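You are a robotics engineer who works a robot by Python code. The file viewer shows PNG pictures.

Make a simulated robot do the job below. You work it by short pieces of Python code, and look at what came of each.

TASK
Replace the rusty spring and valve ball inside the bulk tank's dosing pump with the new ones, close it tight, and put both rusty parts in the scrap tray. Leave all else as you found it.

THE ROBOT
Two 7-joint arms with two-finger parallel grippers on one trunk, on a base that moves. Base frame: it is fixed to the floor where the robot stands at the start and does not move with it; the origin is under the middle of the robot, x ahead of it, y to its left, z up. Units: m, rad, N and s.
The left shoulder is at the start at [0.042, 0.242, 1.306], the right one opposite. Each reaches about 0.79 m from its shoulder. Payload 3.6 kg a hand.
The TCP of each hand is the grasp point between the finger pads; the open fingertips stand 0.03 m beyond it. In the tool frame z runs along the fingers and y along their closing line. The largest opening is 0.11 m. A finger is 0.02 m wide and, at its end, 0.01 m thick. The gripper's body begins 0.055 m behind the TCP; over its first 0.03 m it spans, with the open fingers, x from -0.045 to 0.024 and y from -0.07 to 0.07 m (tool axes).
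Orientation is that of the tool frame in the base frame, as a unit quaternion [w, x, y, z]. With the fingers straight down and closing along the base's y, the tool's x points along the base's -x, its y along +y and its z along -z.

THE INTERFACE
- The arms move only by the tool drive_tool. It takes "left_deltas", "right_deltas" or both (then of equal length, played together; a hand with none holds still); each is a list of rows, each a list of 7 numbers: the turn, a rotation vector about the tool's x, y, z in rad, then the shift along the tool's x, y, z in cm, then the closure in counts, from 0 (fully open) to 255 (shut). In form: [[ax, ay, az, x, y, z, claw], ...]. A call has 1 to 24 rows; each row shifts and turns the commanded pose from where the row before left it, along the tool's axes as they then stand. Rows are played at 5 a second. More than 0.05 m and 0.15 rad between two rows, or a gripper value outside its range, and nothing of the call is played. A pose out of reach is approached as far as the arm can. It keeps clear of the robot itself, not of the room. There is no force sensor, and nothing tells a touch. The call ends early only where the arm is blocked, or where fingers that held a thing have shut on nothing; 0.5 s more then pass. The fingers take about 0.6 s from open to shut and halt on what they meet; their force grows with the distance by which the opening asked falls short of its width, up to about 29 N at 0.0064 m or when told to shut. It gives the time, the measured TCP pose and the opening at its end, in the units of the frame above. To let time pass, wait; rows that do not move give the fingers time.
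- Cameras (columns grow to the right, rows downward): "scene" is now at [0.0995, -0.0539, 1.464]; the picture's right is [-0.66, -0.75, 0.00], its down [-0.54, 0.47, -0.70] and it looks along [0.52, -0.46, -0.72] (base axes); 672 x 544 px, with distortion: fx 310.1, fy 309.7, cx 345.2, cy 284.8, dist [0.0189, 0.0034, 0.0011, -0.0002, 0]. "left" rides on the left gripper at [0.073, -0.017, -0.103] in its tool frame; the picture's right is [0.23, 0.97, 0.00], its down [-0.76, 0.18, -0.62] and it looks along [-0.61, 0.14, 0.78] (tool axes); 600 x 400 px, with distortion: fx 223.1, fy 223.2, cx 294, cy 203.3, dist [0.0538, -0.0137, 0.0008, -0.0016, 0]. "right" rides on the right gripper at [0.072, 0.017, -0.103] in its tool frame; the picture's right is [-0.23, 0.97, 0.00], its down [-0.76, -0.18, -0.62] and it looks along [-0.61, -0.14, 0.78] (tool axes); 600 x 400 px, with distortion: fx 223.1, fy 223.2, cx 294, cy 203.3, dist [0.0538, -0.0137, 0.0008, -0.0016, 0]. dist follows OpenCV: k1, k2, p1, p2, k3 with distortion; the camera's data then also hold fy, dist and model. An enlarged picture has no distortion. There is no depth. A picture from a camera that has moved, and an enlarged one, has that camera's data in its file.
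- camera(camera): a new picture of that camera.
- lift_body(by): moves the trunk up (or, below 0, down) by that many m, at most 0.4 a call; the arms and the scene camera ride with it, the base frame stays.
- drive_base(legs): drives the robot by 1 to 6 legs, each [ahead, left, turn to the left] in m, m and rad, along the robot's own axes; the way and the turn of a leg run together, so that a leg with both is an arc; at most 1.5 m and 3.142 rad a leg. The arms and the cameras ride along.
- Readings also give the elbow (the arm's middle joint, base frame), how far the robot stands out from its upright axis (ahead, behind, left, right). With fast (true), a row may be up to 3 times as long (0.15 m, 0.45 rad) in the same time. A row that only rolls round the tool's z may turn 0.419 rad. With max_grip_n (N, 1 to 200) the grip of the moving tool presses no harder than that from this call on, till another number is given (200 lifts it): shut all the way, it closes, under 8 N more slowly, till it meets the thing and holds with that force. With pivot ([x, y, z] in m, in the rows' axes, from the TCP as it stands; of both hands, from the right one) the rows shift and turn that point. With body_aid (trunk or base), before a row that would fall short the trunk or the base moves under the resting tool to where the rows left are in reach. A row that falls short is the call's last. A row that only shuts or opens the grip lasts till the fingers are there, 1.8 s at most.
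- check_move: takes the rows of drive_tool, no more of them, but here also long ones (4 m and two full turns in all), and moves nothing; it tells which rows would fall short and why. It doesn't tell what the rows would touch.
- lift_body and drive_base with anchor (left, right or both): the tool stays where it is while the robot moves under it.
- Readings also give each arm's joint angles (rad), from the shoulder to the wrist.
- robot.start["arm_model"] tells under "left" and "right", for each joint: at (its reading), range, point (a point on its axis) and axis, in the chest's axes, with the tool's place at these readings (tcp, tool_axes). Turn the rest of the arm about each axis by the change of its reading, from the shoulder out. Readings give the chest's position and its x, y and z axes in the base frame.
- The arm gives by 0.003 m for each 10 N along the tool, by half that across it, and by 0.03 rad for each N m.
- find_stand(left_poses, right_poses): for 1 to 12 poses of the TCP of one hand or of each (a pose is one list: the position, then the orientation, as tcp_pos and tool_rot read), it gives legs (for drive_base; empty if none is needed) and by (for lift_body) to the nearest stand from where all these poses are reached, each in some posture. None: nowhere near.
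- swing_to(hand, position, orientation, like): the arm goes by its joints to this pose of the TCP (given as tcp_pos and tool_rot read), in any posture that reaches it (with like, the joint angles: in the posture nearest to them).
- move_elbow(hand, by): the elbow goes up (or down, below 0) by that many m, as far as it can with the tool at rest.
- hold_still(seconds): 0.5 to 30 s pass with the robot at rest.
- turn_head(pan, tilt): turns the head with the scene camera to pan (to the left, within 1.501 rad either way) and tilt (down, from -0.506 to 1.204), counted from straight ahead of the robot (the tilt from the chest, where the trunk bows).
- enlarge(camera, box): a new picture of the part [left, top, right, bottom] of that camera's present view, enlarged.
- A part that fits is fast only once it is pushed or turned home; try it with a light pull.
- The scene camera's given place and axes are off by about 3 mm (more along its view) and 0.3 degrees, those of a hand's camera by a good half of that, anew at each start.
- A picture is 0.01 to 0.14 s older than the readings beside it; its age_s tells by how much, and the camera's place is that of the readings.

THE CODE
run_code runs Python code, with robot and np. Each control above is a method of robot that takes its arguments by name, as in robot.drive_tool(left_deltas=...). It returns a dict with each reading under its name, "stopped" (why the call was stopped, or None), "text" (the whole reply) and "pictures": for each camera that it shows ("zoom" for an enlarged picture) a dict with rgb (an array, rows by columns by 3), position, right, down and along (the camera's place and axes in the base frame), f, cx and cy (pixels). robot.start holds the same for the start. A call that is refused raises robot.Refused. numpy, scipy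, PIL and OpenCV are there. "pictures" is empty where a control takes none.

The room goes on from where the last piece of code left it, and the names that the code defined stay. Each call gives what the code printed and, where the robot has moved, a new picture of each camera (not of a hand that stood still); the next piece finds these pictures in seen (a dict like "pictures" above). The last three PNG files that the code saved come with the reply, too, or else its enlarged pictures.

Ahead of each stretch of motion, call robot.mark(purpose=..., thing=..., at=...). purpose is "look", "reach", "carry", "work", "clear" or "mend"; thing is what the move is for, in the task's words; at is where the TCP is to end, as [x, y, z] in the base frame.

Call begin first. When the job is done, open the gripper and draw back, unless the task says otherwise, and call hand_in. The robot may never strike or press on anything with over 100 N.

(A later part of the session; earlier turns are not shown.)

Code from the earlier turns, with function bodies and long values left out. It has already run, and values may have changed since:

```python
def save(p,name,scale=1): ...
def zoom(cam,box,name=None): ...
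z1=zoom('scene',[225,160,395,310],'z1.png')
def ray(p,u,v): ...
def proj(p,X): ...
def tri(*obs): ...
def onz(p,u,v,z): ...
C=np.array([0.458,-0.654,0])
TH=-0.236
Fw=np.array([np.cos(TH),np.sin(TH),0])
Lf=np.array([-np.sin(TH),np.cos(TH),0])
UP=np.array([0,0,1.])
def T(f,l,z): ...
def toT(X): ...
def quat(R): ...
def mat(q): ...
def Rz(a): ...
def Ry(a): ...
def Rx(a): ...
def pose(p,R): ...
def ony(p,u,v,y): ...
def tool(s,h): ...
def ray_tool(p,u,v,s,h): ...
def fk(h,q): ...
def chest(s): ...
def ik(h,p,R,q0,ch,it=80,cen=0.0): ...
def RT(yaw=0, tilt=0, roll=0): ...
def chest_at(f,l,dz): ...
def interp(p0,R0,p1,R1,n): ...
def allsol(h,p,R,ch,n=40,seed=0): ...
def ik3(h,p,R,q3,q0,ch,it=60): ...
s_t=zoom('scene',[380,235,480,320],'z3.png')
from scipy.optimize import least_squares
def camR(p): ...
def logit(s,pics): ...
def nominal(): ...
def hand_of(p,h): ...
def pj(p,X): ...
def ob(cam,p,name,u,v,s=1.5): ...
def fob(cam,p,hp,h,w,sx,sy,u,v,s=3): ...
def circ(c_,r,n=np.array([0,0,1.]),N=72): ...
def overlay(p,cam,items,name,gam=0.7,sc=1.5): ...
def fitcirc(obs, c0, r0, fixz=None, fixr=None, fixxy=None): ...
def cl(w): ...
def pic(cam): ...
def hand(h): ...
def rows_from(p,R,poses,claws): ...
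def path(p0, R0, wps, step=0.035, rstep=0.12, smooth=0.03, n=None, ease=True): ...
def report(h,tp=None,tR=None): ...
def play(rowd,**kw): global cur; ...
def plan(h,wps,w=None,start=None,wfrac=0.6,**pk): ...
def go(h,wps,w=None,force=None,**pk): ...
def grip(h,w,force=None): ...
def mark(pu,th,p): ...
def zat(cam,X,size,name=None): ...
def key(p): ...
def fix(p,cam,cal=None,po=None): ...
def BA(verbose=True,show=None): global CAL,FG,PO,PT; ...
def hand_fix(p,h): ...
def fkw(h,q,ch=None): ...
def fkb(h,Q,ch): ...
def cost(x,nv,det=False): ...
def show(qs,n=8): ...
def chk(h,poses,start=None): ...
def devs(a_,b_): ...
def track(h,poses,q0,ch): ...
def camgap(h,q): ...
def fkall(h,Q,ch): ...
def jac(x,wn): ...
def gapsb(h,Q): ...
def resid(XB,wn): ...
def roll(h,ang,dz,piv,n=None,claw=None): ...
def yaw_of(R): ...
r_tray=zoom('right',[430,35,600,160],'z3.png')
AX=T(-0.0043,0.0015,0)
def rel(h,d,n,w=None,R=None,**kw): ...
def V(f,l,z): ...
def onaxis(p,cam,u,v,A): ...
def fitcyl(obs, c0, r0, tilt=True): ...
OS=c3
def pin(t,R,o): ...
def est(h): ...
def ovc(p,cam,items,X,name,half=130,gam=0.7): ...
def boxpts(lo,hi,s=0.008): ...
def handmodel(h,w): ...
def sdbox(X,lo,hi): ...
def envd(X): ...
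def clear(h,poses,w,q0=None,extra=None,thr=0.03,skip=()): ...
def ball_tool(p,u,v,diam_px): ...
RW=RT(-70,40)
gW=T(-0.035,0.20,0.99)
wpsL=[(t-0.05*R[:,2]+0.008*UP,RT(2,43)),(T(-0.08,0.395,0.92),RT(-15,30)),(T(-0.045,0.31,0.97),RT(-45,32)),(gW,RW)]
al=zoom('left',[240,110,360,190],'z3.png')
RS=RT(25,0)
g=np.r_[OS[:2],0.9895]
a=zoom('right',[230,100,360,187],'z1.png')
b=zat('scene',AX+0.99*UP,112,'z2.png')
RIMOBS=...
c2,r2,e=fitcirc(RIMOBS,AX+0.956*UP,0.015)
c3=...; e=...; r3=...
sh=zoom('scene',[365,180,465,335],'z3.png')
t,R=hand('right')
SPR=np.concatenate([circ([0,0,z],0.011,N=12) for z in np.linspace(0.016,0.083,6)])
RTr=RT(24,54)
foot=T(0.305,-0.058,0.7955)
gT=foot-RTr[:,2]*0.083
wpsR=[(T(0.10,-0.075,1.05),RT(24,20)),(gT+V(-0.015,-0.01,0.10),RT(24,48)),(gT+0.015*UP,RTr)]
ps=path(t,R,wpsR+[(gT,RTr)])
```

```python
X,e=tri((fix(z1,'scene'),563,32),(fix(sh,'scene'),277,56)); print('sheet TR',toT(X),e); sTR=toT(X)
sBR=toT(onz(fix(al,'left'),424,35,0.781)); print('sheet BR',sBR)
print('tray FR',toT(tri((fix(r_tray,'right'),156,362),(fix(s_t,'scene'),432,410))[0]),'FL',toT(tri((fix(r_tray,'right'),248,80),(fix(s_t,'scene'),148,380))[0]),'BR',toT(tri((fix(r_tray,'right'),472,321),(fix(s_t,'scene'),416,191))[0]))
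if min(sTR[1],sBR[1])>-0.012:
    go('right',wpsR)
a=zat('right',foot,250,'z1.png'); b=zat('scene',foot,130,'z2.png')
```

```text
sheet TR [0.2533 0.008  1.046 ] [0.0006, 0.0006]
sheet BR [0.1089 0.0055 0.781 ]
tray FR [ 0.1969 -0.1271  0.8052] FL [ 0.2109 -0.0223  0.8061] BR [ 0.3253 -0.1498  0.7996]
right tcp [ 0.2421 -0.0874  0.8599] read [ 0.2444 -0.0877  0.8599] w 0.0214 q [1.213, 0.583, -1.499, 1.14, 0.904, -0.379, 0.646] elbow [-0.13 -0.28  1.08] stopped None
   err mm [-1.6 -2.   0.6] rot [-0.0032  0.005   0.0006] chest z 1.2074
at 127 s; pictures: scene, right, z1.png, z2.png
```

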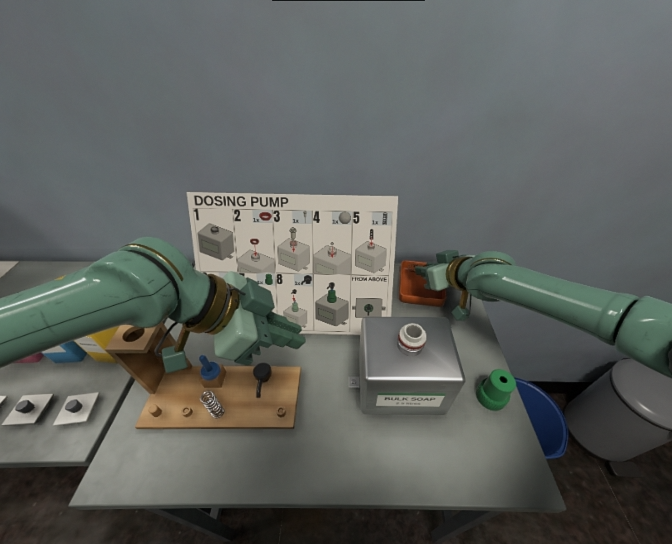

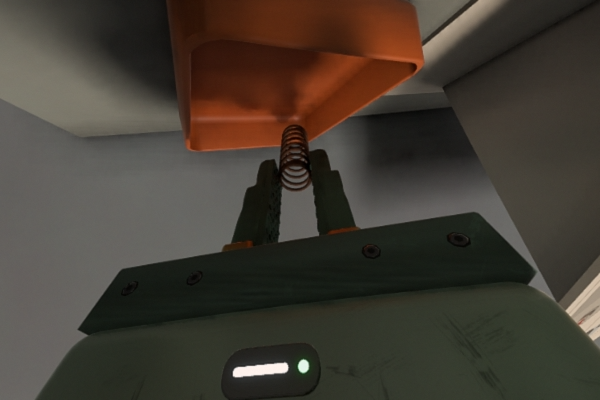

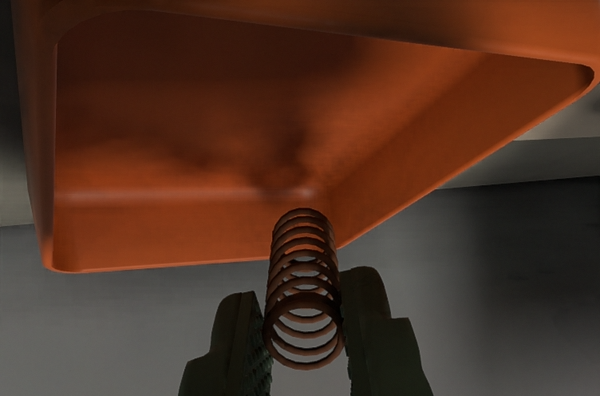

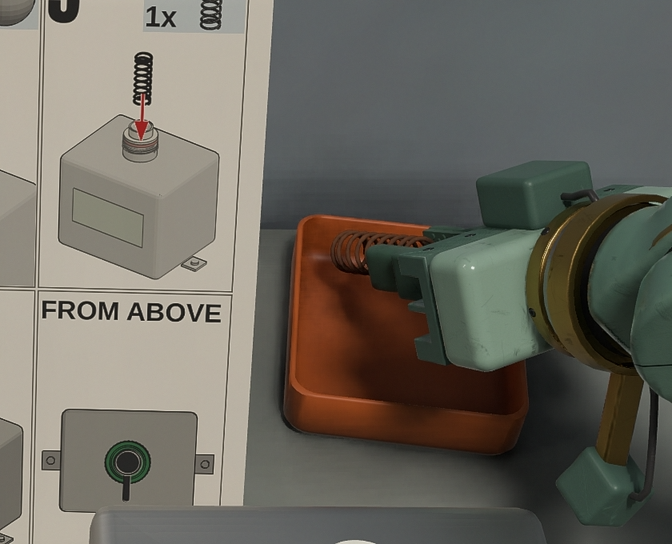

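```python
play({'right':rel('right',V(0,0.002,-0.017),3)}); report('right')
mark('clear','rusty spring',gT+0.1*UP)
grip('right',0.045)
a=zat('right',foot,250,'z1.png'); b=zat('scene',foot,130,'z2.png')
def bodypts():
    L_=[circ([0,0,z],r_,N=12) for z,r_ in [(0.955,.015),(0.944,.0215),(0.9415,.0215),(0.925,.015),(0.905,.015)]]+[circ([0,0,z],.005,N=6) for z in np.linspace(0.885,0.787,9)]
    return np.concatenate(L_)
def grasp_pose(yaw,tilt,A):
    R=RT(yaw,tilt); z_low=0.944+0.0018
    # pad's lower tip corner just above the flange; body axis crosses the pad at tool z=0.019
    t=np.r_[A[:2],0]-R@np.array([0.006,0,0.019]); t[2]=z_low-(R@np.array([0.01,0,0.029]))[2]; return t,R
RA=T(-0.003,0.001,0); res_=[]
B_=np.array([Fw,Lf,UP]); M=handmodel('right',0.03); HP=np.concatenate(list(M.values()))[::3]
for gt in (78,):
    tg,Rg=grasp_pose(40,gt,RA); BP=(bodypts()+RA-tg)@Rg; mouth=Rg.T@(RA+0.955*UP-tg); ax=Rg.T@UP
    for yaw in (-10,0,10,20,30):
        for tilt in (40,46,52,58,64):
            for rl in (-115,-125,-135,-145,-160):
                R=RT(yaw,tilt,rl); az=(R@ax)[2]
                if az>-0.25 or az<-0.45: continue
                for mp in [T(0.255,-0.10,0.835),T(0.27,-0.10,0.835)]:
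                    t_=mp-R@mouth; X=(np.r_[HP,BP]@R.T+t_-C)@B_.T; D=envd(X); k=min(D,key=lambda k:D[k].min())
                    wr=t_-0.19*R[:,2]; dw=min(v.min() for v in envd(toT(wr)[None]).values())-0.058
                    reach=np.linalg.norm(toT(wr)-[-0.38,-0.133,1.205])
                    res_.append((round(min(D[k].min(),dw),3),k,round(dw,3),yaw,tilt,rl,round(toT(mp)[0],3),np.round(B_@R@ax,2),round(reach,3)))
for r_ in sorted([r_ for r_ in res_ if r_[-1]<0.58],key=lambda a:-a[0])[:16]: print(r_)
```

```text
right tcp [ 0.2427 -0.0845  0.8414] read [ 0.243  -0.0844  0.8392] w 0.0212 q [1.182, 0.548, -1.496, 1.08, 0.876, -0.335, 0.632] elbow [-0.13 -0.27  1.07] stopped None
right tcp [ 0.2431 -0.0845  0.8416] read [ 0.2434 -0.0844  0.8395] w 0.0443 q [1.183, 0.548, -1.497, 1.079, 0.88, -0.335, 0.63] elbow [-0.13 -0.27  1.07] stopped None
(np.float64(0.015), 'wall', np.float64(0.031), -10, 46, -125, np.float64(0.27), array([-0.39,  0.88, -0.26]), np.float64(0.554))
(np.float64(0.013), 'tray', np.float64(0.022), -10, 46, -125, np.float64(0.255), array([-0.39,  0.88, -0.26]), np.float64(0.54))
(np.float64(0.012), 'wall', np.float64(0.021), -10, 46, -135, np.float64(0.255), array([-0.5 ,  0.79, -0.35]), np.float64(0.54))
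(np.float64(0.01), 'tray', np.float64(0.01), -10, 52, -125, np.float64(0.27), array([-0.36,  0.88, -0.31]), np.float64(0.549))
(np.float64(0.006), 'wall', np.float64(0.043), -10, 40, -135, np.float64(0.255), array([-0.53,  0.8 , -0.29]), np.float64(0.548))
(np.float64(0.005), 'wall', np.float64(0.024), 0, 46, -125, np.float64(0.255), array([-0.54,  0.8 , -0.26]), np.float64(0.536))
(np.float64(0.004), 'wall', np.float64(0.004), 0, 52, -125, np.float64(0.255), array([-0.51,  0.8 , -0.31]), np.float64(0.53))
(np.float64(0.003), 'wall', np.float64(0.009), -10, 52, -135, np.float64(0.27), array([-0.46,  0.78, -0.42]), np.float64(0.549))
(np.float64(0.0), 'tray', np.float64(0.0), -10, 52, -125, np.float64(0.255), array([-0.36,  0.88, -0.31]), np.float64(0.535))
(np.float64(-0.0), 'tray', np.float64(-0.0), -10, 52, -135, np.float64(0.255), array([-0.46,  0.78, -0.42]), np.float64(0.535))
(np.float64(0.0), 'tray', np.float64(0.0), 10, 64, -115, np.float64(0.255), array([-0.52,  0.81, -0.28]), np.float64(0.53))
(np.float64(0.0), 'wall', np.float64(0.0), 10, 64, -125, np.float64(0.255), array([-0.57,  0.71, -0.41]), np.float64(0.53))
(np.float64(-0.003), 'wall', np.float64(0.031), -10, 46, -135, np.float64(0.27), array([-0.5 ,  0.79, -0.35]), np.float64(0.554))
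(np.float64(-0.003), 'wall', np.float64(0.003), 0, 52, -135, np.float64(0.255), array([-0.59,  0.69, -0.42]), np.float64(0.53))
(np.float64(-0.004), 'wall', np.float64(0.021), -10, 46, -145, np.float64(0.255), array([-0.6 ,  0.68, -0.43]), np.float64(0.54))
(np.float64(-0.005), 'wall', np.float64(0.012), 0, 52, -125, np.float64(0.27), array([-0.51,  0.8 , -0.31]), np.float64(0.543))
at 129 s; pictures: scene, right, z1.png, z2.png
```

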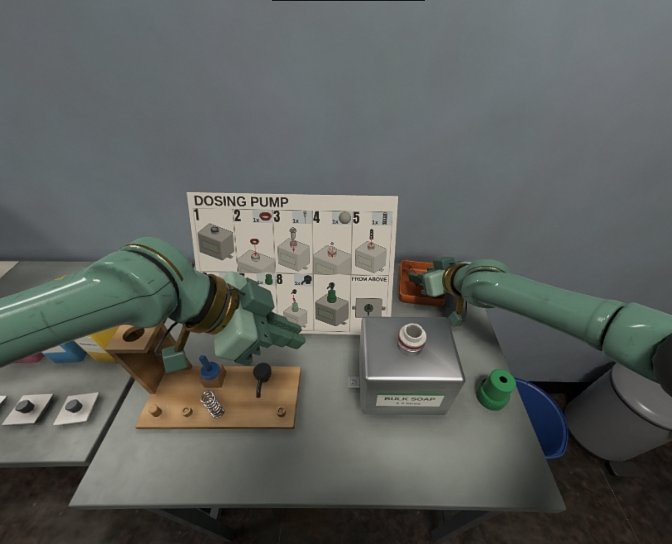

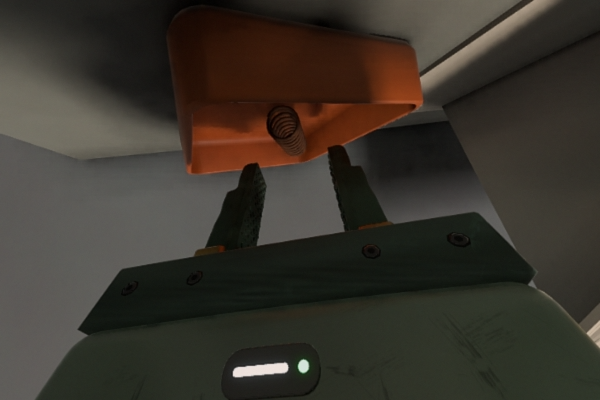

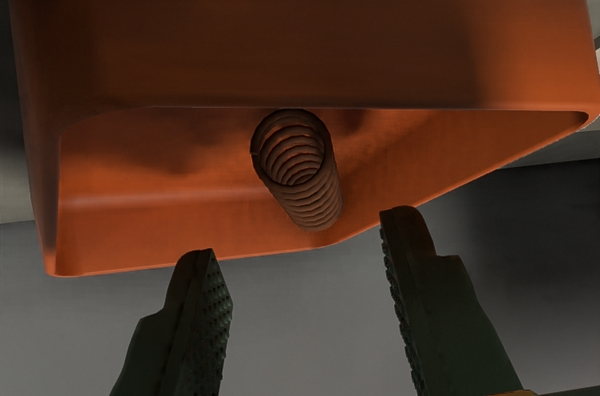

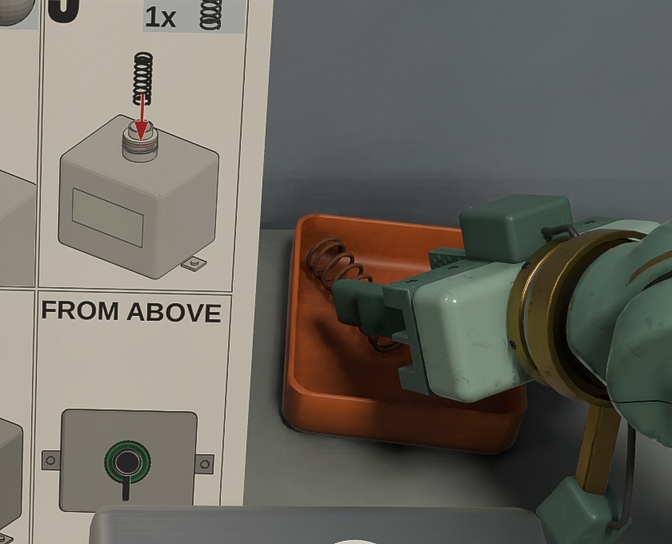

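```python
def pour_eval(x,gt,det=False):
    yaw,tilt,rl,f,l,z=x
    tg,Rg=grasp_pose(40,gt,RA); BP=(bodypts()+RA-tg)@Rg; mouth=Rg.T@(RA+0.955*UP-tg); ax=Rg.T@UP
    R=RT(yaw,tilt,rl); az=(R@ax)[2]; t_=T(f,l,z)-R@mouth
    X=(np.r_[HP,BP]@R.T+t_-C)@B_.T; D={k:v.min() for k,v in envd(X).items()}
    wr=toT(t_-0.19*R[:,2]); dw=envd(wr[None])['tank'][0]-0.05; reach=np.linalg.norm(wr-[-0.38,-0.133,1.205])
    if det: return np.round(x,3),{k:round(float(v),3) for k,v in D.items() if v<0.05},round(dw,3),round(reach,3),np.round(B_@R@ax,2)
    return -min(D['wall']-0.01,D['tray']+0.005,D['table'],D['tank'],D['sheet'],dw)+abs(az+0.34)+3*max(0,reach-0.572)+0.3*(z-0.835)
from scipy.optimize import differential_evolution
for gt in (78,86):
  for rb in [(-170,-90),(90,200)]:
    o=differential_evolution(pour_eval,[(-35,60),(25,70),rb,(0.245,0.29),(-0.125,-0.11),(0.83,0.855)],args=(gt,),maxiter=25,popsize=8,seed=1,polish=False); print(gt,round(o.fun,4),pour_eval(o.x,gt,True))
```

```text
78 -0.0184 (array([ -24.681,   45.223, -134.456,    0.249,   -0.118,    0.854]), {'table': 0.047, 'tray': 0.019, 'sheet': 0.029}, np.float64(0.052), np.float64(0.541), array([-0.28,  0.9 , -0.34]))
78 -0.021 (array([ 22.356,  45.135, 134.829,   0.259,  -0.11 ,   0.841]), {'table': 0.036, 'wall': 0.037, 'tray': 0.02}, np.float64(0.084), np.float64(0.549), array([-0.32, -0.88, -0.34]))
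86 -0.0201 (array([ -19.085,   45.524, -123.086,    0.273,   -0.11 ,    0.855]), {'table': 0.048, 'tray': 0.021, 'sheet': 0.032}, np.float64(0.063), np.float64(0.556), array([-0.13,  0.93, -0.34]))
86 -0.0236 (array([ 37.789,  32.078, 138.87 ,   0.249,  -0.11 ,   0.854]), {'tray': 0.024, 'sheet': 0.047}, np.float64(0.137), np.float64(0.571), array([-0.13, -0.93, -0.34]))
at 129 s; pictures: none, as the robot has not moved
```

```python
tg,Rg=grasp_pose(72,83,RA); print(toT(tg))
BP=(bodypts()+RA-tg)@Rg; mouth=Rg.T@(RA+0.955*UP-tg); axb=Rg.T@UP
t,R=hand('right')
pre=tg-0.035*Rg[:,2]+0.008*UP
wpsR=[(t+V(-0.02,-0.01,0.09),RT(28,54)),(T(0.07,-0.10,0.99),RT(58,70)),(pre-0.02*Rg[:,2]+0.012*UP,Rg),(pre,Rg)]
ps1=path(t,R,wpsR); qe=clear('right',ps1,0.05)
ps2=path(pre,Rg,[(tg,Rg)],step=0.012); qe=clear('right',ps2,0.05,qe)
up=tg+0.185*UP
ps3=path(tg,Rg,[(up,Rg)]); qe=clear('right',ps3,0.03,qe)
def mp_(f,l,z,R): return (T(f,l,z)-R@mouth,R)
W1=[mp_(0.08,-0.10,1.12,RT(40,68,-20)),mp_(0.21,-0.125,0.99,RT(0,52,-55)),mp_(0.262,-0.122,0.885,RT(-18,45,-75))]
W2=[mp_(0.268,-0.122,0.86,RT(-20,45,-95)),mp_(0.268,-0.122,0.85,RT(-20,45,-127))]
for p,R_ in W1+W2: print(np.degrees(np.arccos((R_@axb)[2])))
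ps4=path(up,Rg,W1); qe=clear('right',ps4,0.03,qe,extra=BP,thr=0.04)
ps5=path(*W1[-1],W2,rstep=0.07); qe=clear('right',ps5,0.03,qe,extra=BP,thr=0.04)
print(chk('right',ps1[1::3]+[(tg,Rg),(up,Rg)]+ps4[2::3]+ps5[3::4]+[ps5[-1]]))
```

```text
[-0.0086 -0.0162  0.9593]
12 rows; ik err 0.0153 joint margin [1.52 1.   0.83 0.53 0.02 2.24 1.43] gap [0.109 0.111 0.111] q end [ 0.51  1.1  -0.85  1.97  2.8  -0.6  -1.58]
   [(('finger', 'neck'), (0.018, 11)), (('finger', 'rim'), (0.0194, 11)), (('cam', 'collar'), (0.0224, 11)), (('finger', 'tray'), (0.0251, 0))]
5 rows; ik err 0.0003 joint margin [1.67 1.4  1.63 0.55 0.08 2.27 1.43] gap [0.109 0.111 0.111] q end [ 0.59  1.   -0.94  1.93  2.69 -0.53 -1.54]
   [(('finger', 'neck'), (0.0026, 4)), (('finger', 'rim'), (0.0086, 3)), (('cam', 'collar'), (0.0145, 3)), (('cam', 'tank'), (0.0225, 4)), (('body', 'tank'), (0.026, 4)), (('rail', 'tank'), (0.0291, 4))]
7 rows; ik err 0.0004 joint margin [1.76 1.35 1.42 0.3  0.18 2.36 1.5 ] gap [0.109 0.111 0.111] q end [ 1.21  1.22 -1.15  2.21  2.53 -0.4  -0.92]
   [(('finger', 'rim'), (0.0055, 0)), (('finger', 'neck'), (0.0172, 0)), (('cam', 'tank'), (0.0225, 0)), (('cam', 'collar'), (0.028, 0))]
24.435630514452154
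58.42288716302404
74.46522493421439
88.56713580452647
109.64557928545865
16 rows; ik err 0.0009 joint margin [1.26 0.85 0.78 0.3  0.41 1.71 2.14] gap [0.108 0.111 0.111] q end [ 1.49  0.44 -1.79  1.16  0.96 -1.13  0.49]
   [(('load', 'rim'), (0.014, 0)), (('load', 'neck'), (0.026, 0))]
14 rows; ik err 0.0002 joint margin [1.46 0.74 0.57 0.97 1.86 1.74 2.55] gap [0.108 0.111 0.111] q end [ 1.51  0.34 -2.    1.01  1.   -0.99 -0.34]
   [(('finger', 'tray'), (0.015, 13)), (('load', 'tray'), (0.0256, 13)), (('body', 'sheet'), (0.0387, 13))]
every row is in reach
at 129 s; pictures: scene
```

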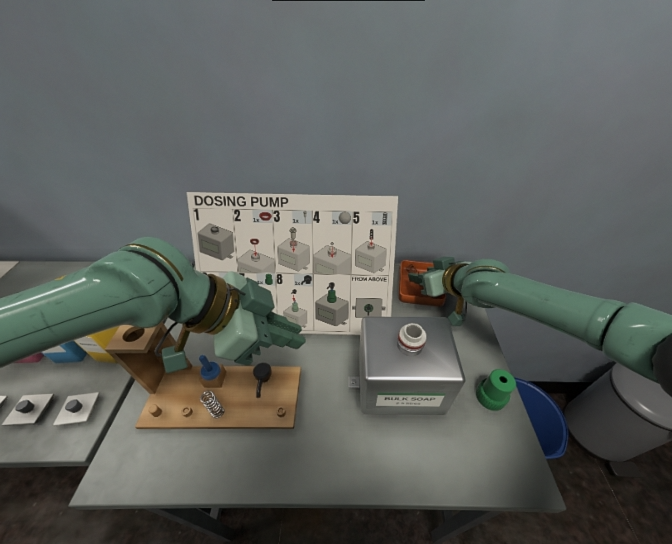

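```python
def setup(hd,tl,verbose=True):
    global tg,Rg,BP,mouth,axb,pre,wpsR,up,W1,W2,ps1,ps4,ps5
    tg,Rg=grasp_pose(hd,tl,RA); BP=(bodypts()+RA-tg)@Rg; mouth=Rg.T@(RA+0.955*UP-tg); axb=Rg.T@UP
    pre=tg-0.012*Rg[:,2]+0.016*UP
    wpsR=[(t+V(-0.02,-0.01,0.10),RT(26,54)),(T(0.08,-0.06,1.03),RT(hd-5,68)),(pre+0.035*UP,Rg),(pre,Rg)]
    ps1=path(t,R,wpsR); qe=clear('right',ps1,0.05,thr=0.025)
    qe=clear('right',path(pre,Rg,[(tg,Rg)],step=0.012),0.05,qe,thr=0.025)
    up=tg+0.185*UP; qe=clear('right',path(tg,Rg,[(up,Rg)]),0.03,qe,thr=0.0)
    W1=[mp_(0.09,-0.08,1.125,RT(20,66,-20)),mp_(0.21,-0.125,0.99,RT(-5,52,-55)),mp_(0.262,-0.122,0.885,RT(-18,45,-75))]
    W2=[mp_(0.268,-0.122,0.86,RT(-20,45,-95)),mp_(0.268,-0.122,0.85,RT(-20,45,-127))]
    ps4=path(up,Rg,W1); qe=clear('right',ps4,0.03,qe,extra=BP,thr=0.04)
    ps5=path(*W1[-1],W2,rstep=0.07); qe=clear('right',ps5,0.03,qe,extra=BP,thr=0.04)
for hd,tl in [(30,80),(40,80),(50,80),(62,78)]:
    print('==',hd,tl); setup(hd,tl)
```

```text
== 30 80
13 rows; ik err 0.0007 joint margin [1.67 0.99 1.08 0.06 1.88 1.89 1.36] gap [0.109 0.111 0.111] q end [ 0.56  1.   -1.18  2.4  -0.35 -0.91  1.64]
   [(('finger', 'rim'), (0.0119, 12)), (('finger', 'neck'), (0.0198, 12))]
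3 rows; ik err 0.0002 joint margin [1.7  1.35 1.37 0.13 2.46 1.96 1.35] gap [0.109 0.111 0.111] q end [ 0.55  0.95 -1.19  2.33 -0.4  -0.87  1.65]
   [(('finger', 'neck'), (0.003, 2)), (('finger', 'rim'), (0.0089, 1))]
7 rows; ik err 0.0772 joint margin [1.73 1.37 1.38 0.   2.32 1.57 1.38] gap [0.109 0.111 0.111] q end [ 1.03  1.01 -1.    2.51  0.54 -1.3   1.51]
   []
14 rows; ik err 0.0556 joint margin [1.65 0.85 1.12 0.   1.92 1.49 1.56] gap [0.104 0.111 0.111] q end [ 1.3   0.45 -1.44  1.16  0.84 -1.25  0.35]
   [(('load', 'rim'), (0.0144, 0)), (('load', 'neck'), (0.0259, 0))]
14 rows; ik err 0.0002 joint margin [1.6  0.77 0.88 0.97 1.99 1.62 2.55] gap [0.106 0.111 0.111] q end [ 1.36  0.37 -1.69  1.01  0.87 -1.1  -0.45]
   [(('finger', 'tray'), (0.0147, 13)), (('load', 'tray'), (0.0248, 13)), (('body', 'sheet'), (0.0383, 13)), (('motor', 'sheet'), (0.0399, 13))]
== 40 80
13 rows; ik err 0.0007 joint margin [1.59 0.99 1.08 0.12 1.88 2.23 1.58] gap [0.109 0.111 0.111] q end [ 0.44  1.05 -0.98  2.35 -0.31 -0.53  1.43]
   [(('finger', 'rim'), (0.0118, 12)), (('finger', 'neck'), (0.0198, 12)), (('finger', 'tray'), (0.0249, 0))]
3 rows; ik err 0.0003 joint margin [1.59 1.39 1.57 0.18 2.5  2.34 1.58] gap [0.109 0.111 0.111] q end [ 0.44  0.99 -0.99  2.28 -0.36 -0.5   1.41]
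   [(('finger', 'neck'), (0.0029, 2)), (('finger', 'rim'), (0.0088, 2)), (('cam', 'tank'), (0.0241, 2))]
7 rows; ik err 0.0413 joint margin [1.64 1.42 1.51 0.   2.31 1.97 1.6 ] gap [0.109 0.111 0.111] q end [ 1.07  1.14 -1.02  2.51  0.56 -0.89  1.31]
   []
14 rows; ik err 0.0263 joint margin [1.62 0.85 1.08 0.   1.93 1.5  1.73] gap [0.105 0.111 0.111] q end [ 1.33  0.45 -1.49  1.16  0.86 -1.24  0.37]
   [(('load', 'rim'), (0.0142, 0)), (('load', 'neck'), (0.026, 0))]
14 rows; ik err 0.0002 joint margin [1.58 0.77 0.84 0.97 1.98 1.64 2.56] gap [0.106 0.111 0.111] q end [ 1.38  0.37 -1.73  1.01  0.89 -1.09 -0.44]
   [(('finger', 'tray'), (0.0147, 13)), (('load', 'tray'), (0.0248, 13)), (('body', 'sheet'), (0.0383, 13)), (('motor', 'sheet'), (0.0399, 13))]
== 50 80
13 rows; ik err 0.0008 joint margin [1.56 0.99 1.08 0.21 1.88 2.31 2.03] gap [0.109 0.111 0.111] q end [ 0.41  1.08 -0.87  2.27  0.03 -0.2   0.96]
   [(('finger', 'rim'), (0.0117, 12)), (('finger', 'neck'), (0.0198, 12)), (('finger', 'tray'), (0.0247, 0))]
3 rows; ik err 0.0004 joint margin [1.57 1.42 1.67 0.26 2.84 2.67 2.05] gap [0.109 0.111 0.111] q end [ 0.42  1.01 -0.9   2.2   0.   -0.18  0.93]
   [(('finger', 'neck'), (0.0028, 2)), (('finger', 'rim'), (0.0087, 2)), (('cam', 'tank'), (0.019, 2))]
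7 rows; ik err 0.0007 joint margin [1.62 1.35 1.51 0.02 2.15 2.33 1.98] gap [0.109 0.111 0.111] q end [ 1.12  1.22 -1.06  2.49  0.71 -0.53  1.  ]
   []
15 rows; ik err 0.0008 joint margin [1.6  0.85 1.06 0.03 1.93 1.51 1.99] gap [0.105 0.111 0.111] q end [ 1.33  0.45 -1.5   1.16  0.86 -1.23  0.38]
   [(('load', 'rim'), (0.0143, 0)), (('load', 'neck'), (0.0263, 0))]
14 rows; ik err 0.0002 joint margin [1.58 0.77 0.83 0.97 1.97 1.64 2.57] gap [0.106 0.111 0.111] q end [ 1.39  0.37 -1.74  1.01  0.89 -1.08 -0.43]
   [(('finger', 'tray'), (0.0147, 13)), (('load', 'tray'), (0.0253, 13)), (('body', 'sheet'), (0.0383, 13)), (('motor', 'sheet'), (0.0399, 13))]
== 62 78
13 rows; ik err 0.0007 joint margin [1.44 0.99 0.85 0.33 0.63 2.33 1.83] gap [0.109 0.111 0.111] q end [ 0.67  1.14 -1.05  2.15  2.23 -0.16 -1.17]
   [(('finger', 'rim'), (0.012, 12)), (('finger', 'neck'), (0.0202, 12)), (('finger', 'tray'), (0.0246, 0))]
3 rows; ik err 0.0003 joint margin [1.8  1.44 1.5  0.38 0.64 2.7  1.8 ] gap [0.109 0.111 0.111] q end [ 0.65  1.08 -1.06  2.1   2.21 -0.16 -1.2 ]
   [(('finger', 'neck'), (0.0028, 2)), (('finger', 'rim'), (0.0086, 1)), (('cam', 'tank'), (0.0231, 2))]
7 rows; ik err 0.0005 joint margin [0.8  1.34 0.4  0.16 0.49 2.74 1.86] gap [0.109 0.111 0.111] q end [ 2.16  1.21 -2.17  2.35  2.37  0.02 -0.8 ]
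   []
16 rows; ik err 0.3912 joint margin [0.27 0.46 0.   0.13 0.   2.03 1.04] gap [0.109 0.111 0.111] q end [ 2.15  0.06 -2.57  1.65  2.86  0.78 -1.96]
   [(('load', 'rim'), (0.0146, 0)), (('load', 'neck'), (0.0266, 0))]
14 rows; ik err 0.3788 joint margin [0.86 0.48 0.   0.9  0.   1.93 0.  ] gap [0.109 0.111 0.111] q end [ 1.93  0.09 -2.57  1.41  2.86  0.8  -3.  ]
   [(('finger', 'tray'), (0.0145, 13)), (('load', 'tray'), (0.0243, 13)), (('body', 'sheet'), (0.038, 13)), (('load', 'wall'), (0.0388, 13)), (('motor', 'sheet'), (0.0396, 13))]
at 129 s; pictures: none, as the robot has not moved
```

```python
def setup(hd,tl,verbose=True):
    global tg,Rg,BP,mouth,axb,pre,wpsR,up,W1,W2,ps1,ps4,ps5
    tg,Rg=grasp_pose(hd,tl,RA); BP=(bodypts()+RA-tg)@Rg; mouth=Rg.T@(RA+0.955*UP-tg); axb=Rg.T@UP
    pre=tg-0.010*Rg[:,2]+0.016*UP
    wpsR=[(t+V(-0.02,-0.01,0.10),RT(26,52)),(T(0.08,-0.06,1.03),RT(hd-15,62)),(pre+0.035*UP,RT(hd,tl-3)),(pre,Rg)]
    ps1=path(t,R,wpsR); qe=clear('right',ps1,0.05,thr=0.025)
    qe=clear('right',path(pre,Rg,[(tg,Rg)],step=0.012),0.05,qe,thr=0.025)
    up=tg+0.185*UP; qe=clear('right',path(tg,Rg,[(up,Rg)]),0.03,qe,thr=0.0)
    W1=[mp_(0.09,-0.09,1.125,RT(35,58,-20)),mp_(0.21,-0.125,0.99,RT(-5,50,-55)),mp_(0.258,-0.122,0.885,RT(-20,45,-80))]
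    W2=[mp_(0.264,-0.122,0.86,RT(-23,45,-102)),mp_(0.264,-0.122,0.85,RT(-24,45,-136))]
    print([round(float(np.degrees(np.arccos((R_@axb)[2]))),1) for p,R_ in W1+W2])
    ps4=path(up,Rg,W1); qe=clear('right',ps4,0.03,qe,extra=BP,thr=0.04)
    ps5=path(*W1[-1],W2,rstep=0.07); qe=clear('right',ps5,0.03,qe,extra=BP,thr=0.045)
for hd,tl in [(72,77),(80,77)]:
    print('==',hd,tl); setup(hd,tl)
```

```text
== 72 77
13 rows; ik err 0.0007 joint margin [1.47 0.99 0.94 0.43 0.28 2.29 1.64] gap [0.109 0.111 0.111] q end [ 0.8   1.12 -1.12  2.03  2.58 -0.44 -1.36]
   [(('finger', 'rim'), (0.0117, 12)), (('finger', 'neck'), (0.0199, 12)), (('finger', 'tray'), (0.0244, 0))]
3 rows; ik err 0.0002 joint margin [1.93 1.46 1.44 0.5  0.28 2.43 1.6 ] gap [0.109 0.111 0.111] q end [ 0.77  1.06 -1.13  1.98  2.57 -0.43 -1.4 ]
   [(('finger', 'neck'), (0.0028, 2)), (('finger', 'rim'), (0.0086, 1))]
7 rows; ik err 0.0004 joint margin [1.52 1.34 1.23 0.29 0.31 2.42 1.65] gap [0.109 0.111 0.111] q end [ 1.45  1.23 -1.34  2.22  2.39 -0.44 -0.69]
   []
[26.4, 55.1, 73.8, 89.1, 109.7]
16 rows; ik err 0.0008 joint margin [1.1  0.82 0.63 0.3  0.58 1.67 2.2 ] gap [0.109 0.111 0.111] q end [ 1.56  0.42 -1.93  1.17  1.02 -1.12  0.5 ]
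   [(('load', 'rim'), (0.0145, 0)), (('load', 'neck'), (0.0265, 0))]
15 rows; ik err 0.0002 joint margin [1.41 0.69 0.43 0.96 1.78 1.75 2.53] gap [0.108 0.111 0.111] q end [ 1.56  0.28 -2.13  1.    1.09 -1.01 -0.37]
   [(('finger', 'tray'), (0.0152, 14)), (('load', 'tray'), (0.0255, 14)), (('body', 'sheet'), (0.0277, 14)), (('load', 'wall'), (0.0324, 14)), (('motor', 'sheet'), (0.0348, 13)), (('flange', 'sheet'), (0.0399, 14)), (('finger', 'table'), (0.0432, 14))]
== 80 77
14 rows; ik err 0.0009 joint margin [1.49 0.99 0.94 0.54 0.15 2.19 1.62] gap [0.109 0.111 0.111] q end [ 0.87  1.08 -1.15  1.92  2.71 -0.67 -1.38]
   [(('finger', 'rim'), (0.0117, 13)), (('finger', 'neck'), (0.0199, 13)), (('finger', 'tray'), (0.0244, 0))]
3 rows; ik err 0.0002 joint margin [2.   1.43 1.4  0.61 0.15 2.19 1.59] gap [0.109 0.111 0.111] q end [ 0.85  1.03 -1.16  1.88  2.7  -0.66 -1.41]
   [(('finger', 'neck'), (0.0028, 2)), (('finger', 'rim'), (0.0086, 1))]
7 rows; ik err 0.0004 joint margin [1.62 1.4  1.36 0.41 0.17 2.19 1.63] gap [0.109 0.111 0.111] q end [ 1.35  1.17 -1.21  2.11  2.62 -0.67 -0.83]
   []
[26.4, 55.1, 73.8, 89.1, 109.7]
17 rows; ik err 0.0009 joint margin [1.18 0.83 0.72 0.34 0.31 1.63 2.23] gap [0.108 0.111 0.111] q end [ 1.52  0.43 -1.85  1.17  0.99 -1.15  0.47]
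   [(('load', 'rim'), (0.0147, 0)), (('load', 'neck'), (0.0267, 0))]
15 rows; ik err 0.0002 joint margin [1.44 0.7  0.51 0.96 1.81 1.72 2.56] gap [0.108 0.111 0.111] q end [ 1.53  0.3  -2.05  1.    1.05 -1.04 -0.4 ]
   [(('finger', 'tray'), (0.0152, 14)), (('load', 'tray'), (0.0257, 14)), (('body', 'sheet'), (0.0277, 14)), (('load', 'wall'), (0.0322, 14)), (('motor', 'sheet'), (0.0348, 13)), (('flange', 'sheet'), (0.0399, 14)), (('finger', 'table'), (0.0432, 14))]
at 129 s; pictures: none, as the robot has not moved
```

```python
setup(73,78); print(chk('right',ps1[1::2]+[(tg,Rg),(up,Rg)]+ps4[2::3]+ps5[3::4]+[ps5[-1]]))
mark('reach','pump body',tg)
go('right',wpsR,w=0.052,step=0.03,rstep=0.1)
a=zat('right',RA+0.95*UP,130,'z1.png'); b=zat('scene',RA+0.95*UP,112,'z2.png'); l=zoom('left',[200,150,300,217],'z3.png')
```

```text
13 rows; ik err 0.0007 joint margin [1.47 0.99 0.94 0.45 0.23 2.3  1.6 ] gap [0.109 0.111 0.111] q end [ 0.78  1.1  -1.1   2.01  2.63 -0.48 -1.4 ]
   [(('finger', 'rim'), (0.0116, 12)), (('finger', 'neck'), (0.0198, 12)), (('finger', 'tray'), (0.0246, 0))]
3 rows; ik err 0.0002 joint margin [1.91 1.45 1.46 0.52 0.23 2.39 1.57] gap [0.109 0.111 0.111] q end [ 0.76  1.05 -1.11  1.96  2.62 -0.47 -1.44]
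   [(('finger', 'neck'), (0.0028, 2)), (('finger', 'rim'), (0.0086, 1)), (('cam', 'collar'), (0.024, 2))]
7 rows; ik err 0.0004 joint margin [1.57 1.34 1.27 0.31 0.26 2.4  1.61] gap [0.109 0.111 0.111] q end [ 1.4   1.22 -1.29  2.2   2.45 -0.46 -0.75]
   []
[27.2, 55.7, 74.5, 89.8, 110.5]
16 rows; ik err 0.0009 joint margin [1.11 0.82 0.64 0.31 0.51 1.66 2.2 ] gap [0.108 0.111 0.111] q end [ 1.56  0.42 -1.92  1.17  1.02 -1.12  0.5 ]
   [(('load', 'rim'), (0.0145, 0)), (('load', 'neck'), (0.0265, 0))]
15 rows; ik err 0.0002 joint margin [1.41 0.69 0.44 0.96 1.78 1.75 2.54] gap [0.108 0.111 0.111] q end [ 1.56  0.29 -2.12  1.    1.08 -1.01 -0.38]
   [(('finger', 'tray'), (0.0153, 14)), (('load', 'tray'), (0.0257, 14)), (('body', 'sheet'), (0.0278, 14)), (('load', 'wall'), (0.0341, 14)), (('motor', 'sheet'), (0.0349, 13)), (('flange', 'sheet'), (0.0401, 14)), (('finger', 'table'), (0.0433, 14))]
every row is in reach
right tcp [-0.01   -0.0241  0.981 ] read [-0.0108 -0.0236  0.9798] w 0.0536 q [0.709, 1.086, -1.005, 2.011, 2.539, -0.503, -1.319] elbow [-0.28 -0.4   1.07] stopped None
   err mm [1.  0.9 1.3] rot [-0.0029 -0.0063 -0.0002] chest z 1.2072
at 133 s; pictures: scene, right, z1.png, z2.png, z3.png
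```

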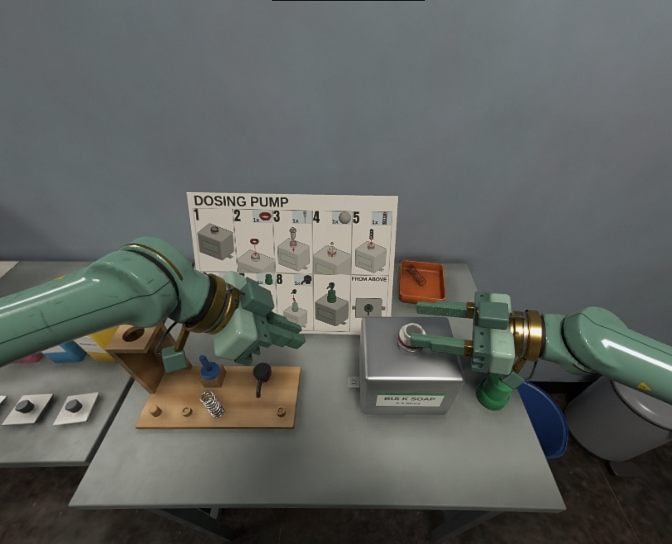

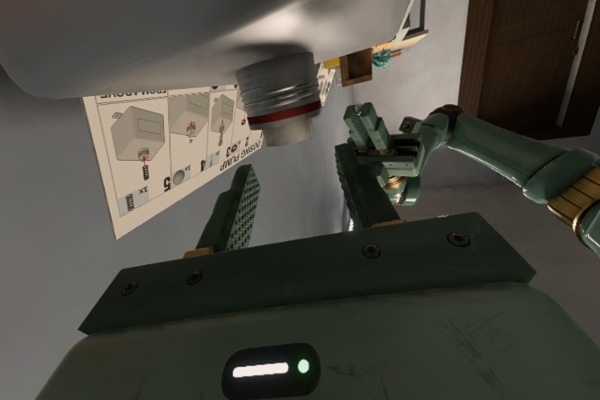

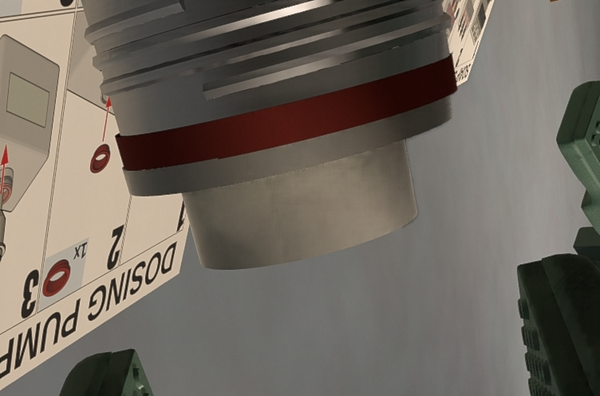

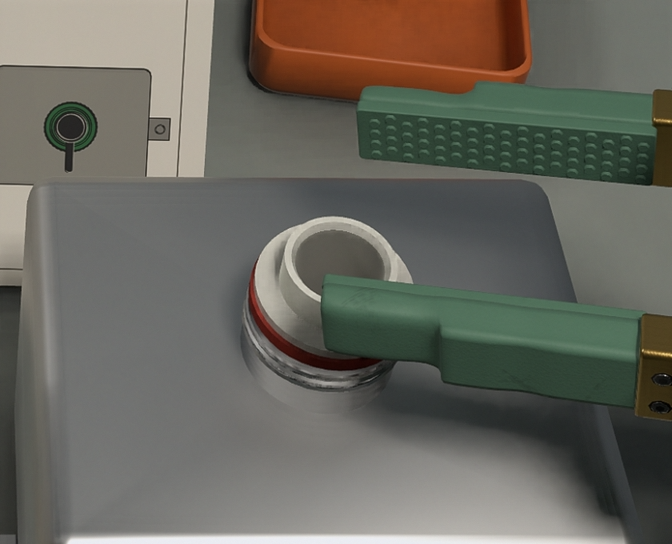

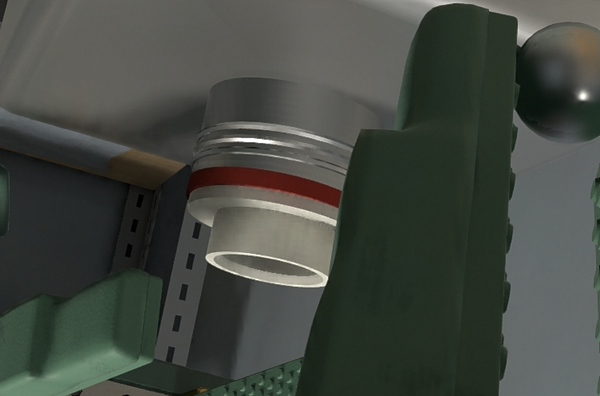

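```python
def fitc(obs,c0,r0,fixr=None,fixz=None):
    rs=[ray(fix(p,cam),u,v) for cam,p,uvs in obs for u,v in uvs]; O=np.array([o for o,d in rs]); D=np.array([d for o,d in rs]); U=circ([0,0,0],1,N=1440)
    def res(x):
        Y=(x[:3]+x[3]*U)[None]-O[:,None]; dist=np.linalg.norm(np.cross(Y,D[:,None]),axis=2).min(1)
        return np.r_[dist,[] if fixr is None else 10*(x[3]-fixr),[] if fixz is None else 10*(x[2]-fixz)]
    s=least_squares(res,np.r_[c0,r0],x_scale=0.001,diff_step=2e-5); return s.x[:3],s.x[3],float(np.sqrt(np.mean(s.fun**2)))
a_r0,b_r0,l_r0=a,b,l
c2,r2,e=fitc([('right',a,[(202,265),(230,269),(310,259),(380,238),(417,213)]),('scene',b,[(285,252),(300,225),(335,216),(378,232),(397,268),(300,286)]),('left',l,[(205,257),(225,252),(270,255),(315,270),(300,287),(260,284),(225,274)])],RA+0.955*UP,0.015); print('rim',toT(c2),r2,e); RIM=c2
c3,r3,e=fitc([('right',a,[(130,195),(185,194),(300,166),(400,140),(452,116)]),('scene',b,[(255,275),(265,245),(270,318),(300,342),(405,265)]),('left',l,[(188,207),(215,199),(270,202),(320,216),(205,225)])],RA+0.944*UP,0.0215); print('flange',toT(c3),r3,e); FLG=c3
c4,r4,e=fitc([('right',a,[(115,135),(200,120),(300,95),(400,68),(452,55)]),('scene',b,[(248,298),(265,342),(300,365),(330,370)]),('left',l,[(190,173),(215,167),(270,170),(330,185)])],RA+0.937*UP,0.0215); print('gasket low',toT(c4),r4,e); GSK=c4
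t,R=est('right'); print('corner',toT(t+R@np.array([0.0097,0,0.0288])))
print('seen corner',toT(tri((fix(l,'left'),162,279),(fix(a,'right'),517,265))[0]),toT(t+R@np.array([0.0097,0.0275,0.0288])))
```

```text
rim [-0.0033  0.0007  0.9556] 0.014882821184430158 0.00030089135737022685
flange [-0.0032  0.0009  0.9446] 0.02149942206064543 0.0002862645922874013
gasket low [-0.0039  0.0015  0.9373] 0.02225609821737159 0.00036055106259773106
corner [-0.0026  0.0011  0.9649]
seen corner [-0.0287  0.008   0.965 ] [-0.0289  0.0092  0.9647]
at 133 s; pictures: none, as the robot has not moved
```

```python
hd=V(np.cos(np.radians(73)),np.sin(np.radians(73)),0)
cor=np.array([0.0097,0,0.0288]); tgt=np.r_[RIM[:2],0.9463]+0.009*hd
d=tgt-(t+R@cor)
play({'right':rel('right',d,3,w=0.048)}); report('right')
t,R=est('right'); print(Rz(-TH)@(t+R@cor-tgt))
a=zoom('right',[225,90,365,183],'z1.png'); b=zat('scene',RA+0.95*UP,112,'z2.png'); l=zoom('left',[200,150,300,217],'z3.png')
```

```text
right tcp [-0.0114 -0.0155  0.9605] read [-0.0088 -0.0166  0.9608] w 0.0483 q [0.674, 1.035, -1.005, 1.967, 2.522, -0.504, -1.354] elbow [-0.27 -0.39  1.06] stopped None
[-0.0018 -0.0004 -0.0011]
at 134 s; pictures: scene, right, z1.png, z2.png, z3.png
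```

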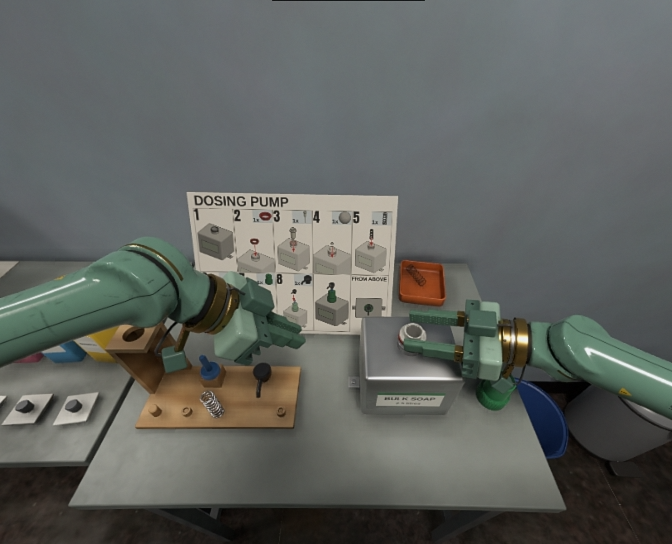

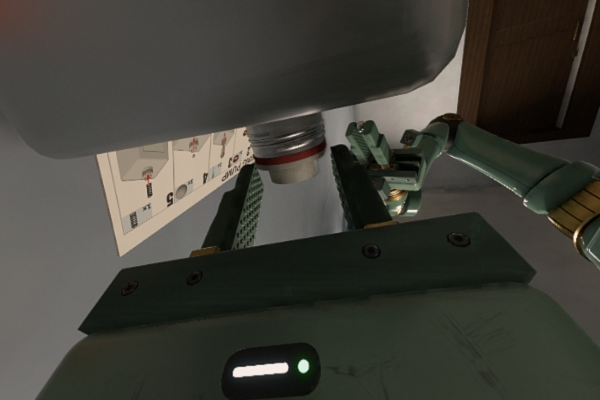

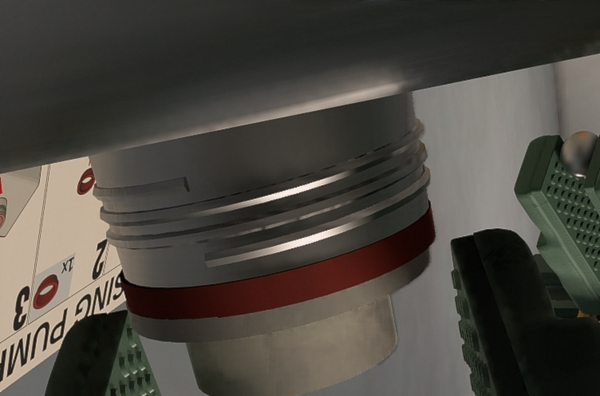

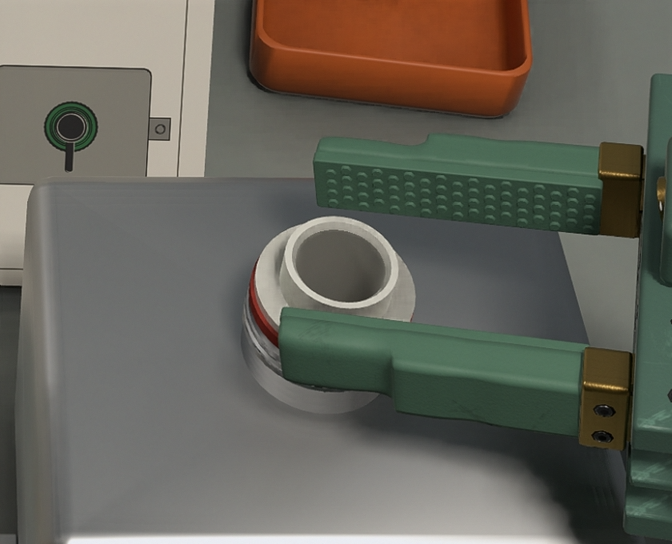

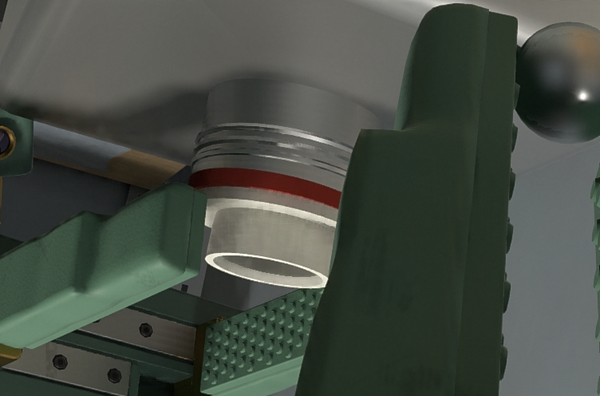

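```python
print('seen corner',toT(tri((fix(l,'left'),206,192),(fix(a,'right'),450,240))[0]))
play({'right':rel('right',V(0.0013,0,0.0012),1)+[[0,0,0,0,0,0,255]]},max_grip_n=25); report('right')
tG,RG=est('right'); a_g=zoom('right',[225,110,365,203],'z1.png'); b_g=zat('scene',RA+0.95*UP,112,'z2.png'); l_g=zoom('left',[200,150,300,217],'z3.png')
```

```text
seen corner [-0.0262  0.0217  0.9463]
right tcp [-0.0091 -0.0168  0.9622] read [-0.009  -0.0166  0.9609] w 0.0287 q [0.677, 1.033, -1.004, 1.965, 2.524, -0.51, -1.349] elbow [-0.27 -0.39  1.06] stopped None
at 135 s; pictures: scene, right, z1.png, z2.png, z3.png
```

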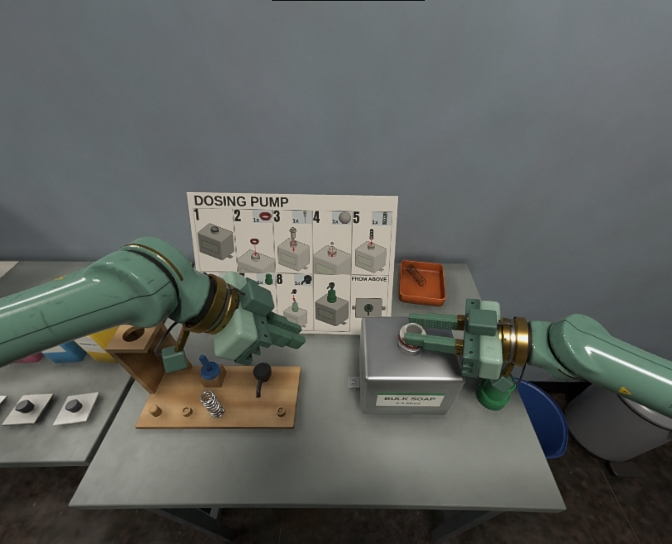

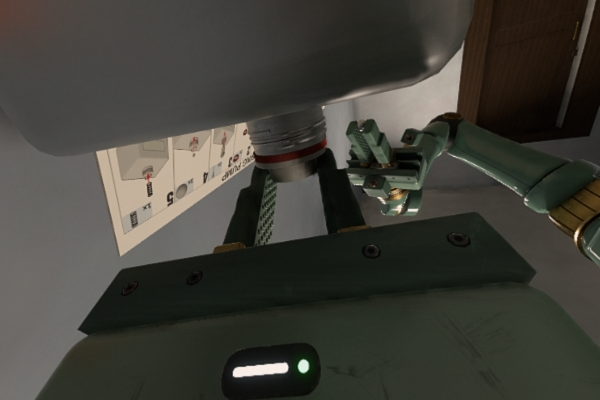

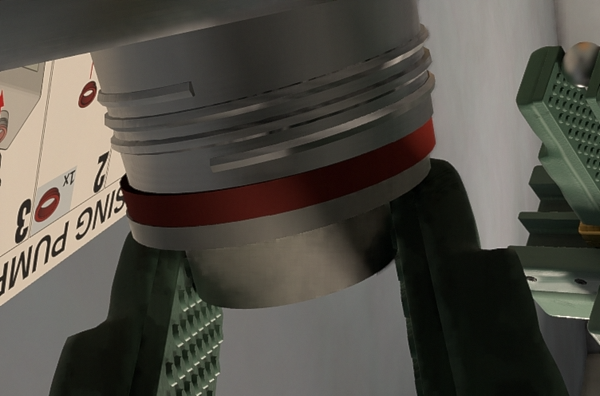

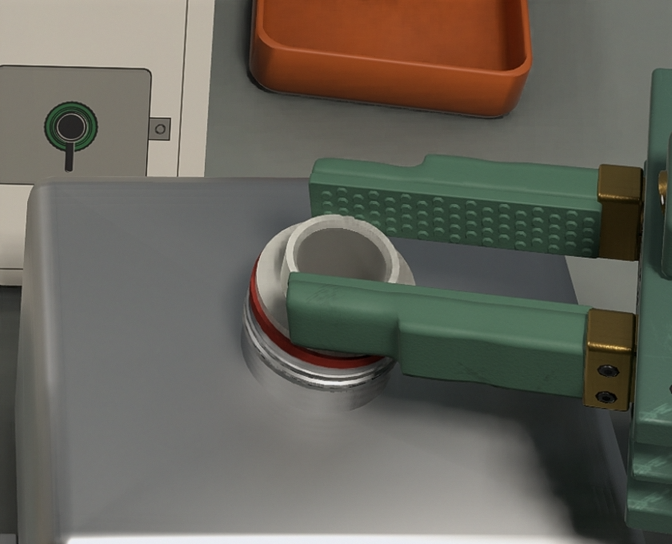

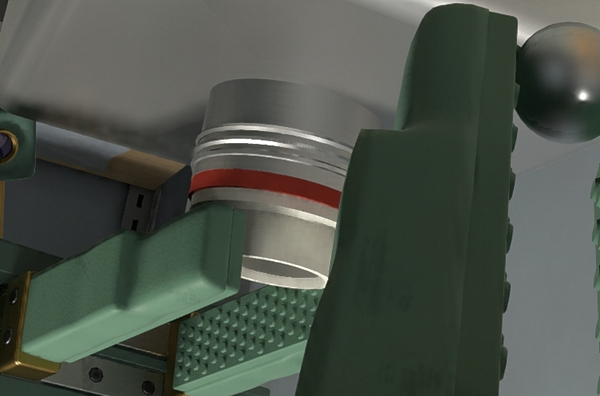

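```python
mark('carry','pump body with rusty valve ball',W1[-1][0])
play({'right':rel('right',V(-0.0012,0.001,0.003),1)+rel('right',V(0,0,0.022),4)}); report('right')
a=zoom('right',[195,20,395,200],'z1.png'); b=zat('scene',RA+0.95*UP,112,'z2.png'); l=zoom('left',[200,150,300,217],'z3.png')
```

```text
right tcp [-0.0103 -0.014   0.9869] read [-0.0093 -0.0149  0.9864] w 0.0287 q [0.744, 1.072, -1.028, 2.026, 2.482, -0.48, -1.257] elbow [-0.27 -0.39  1.07] stopped None
at 136 s; pictures: scene, right, z1.png, z2.png, z3.png
```

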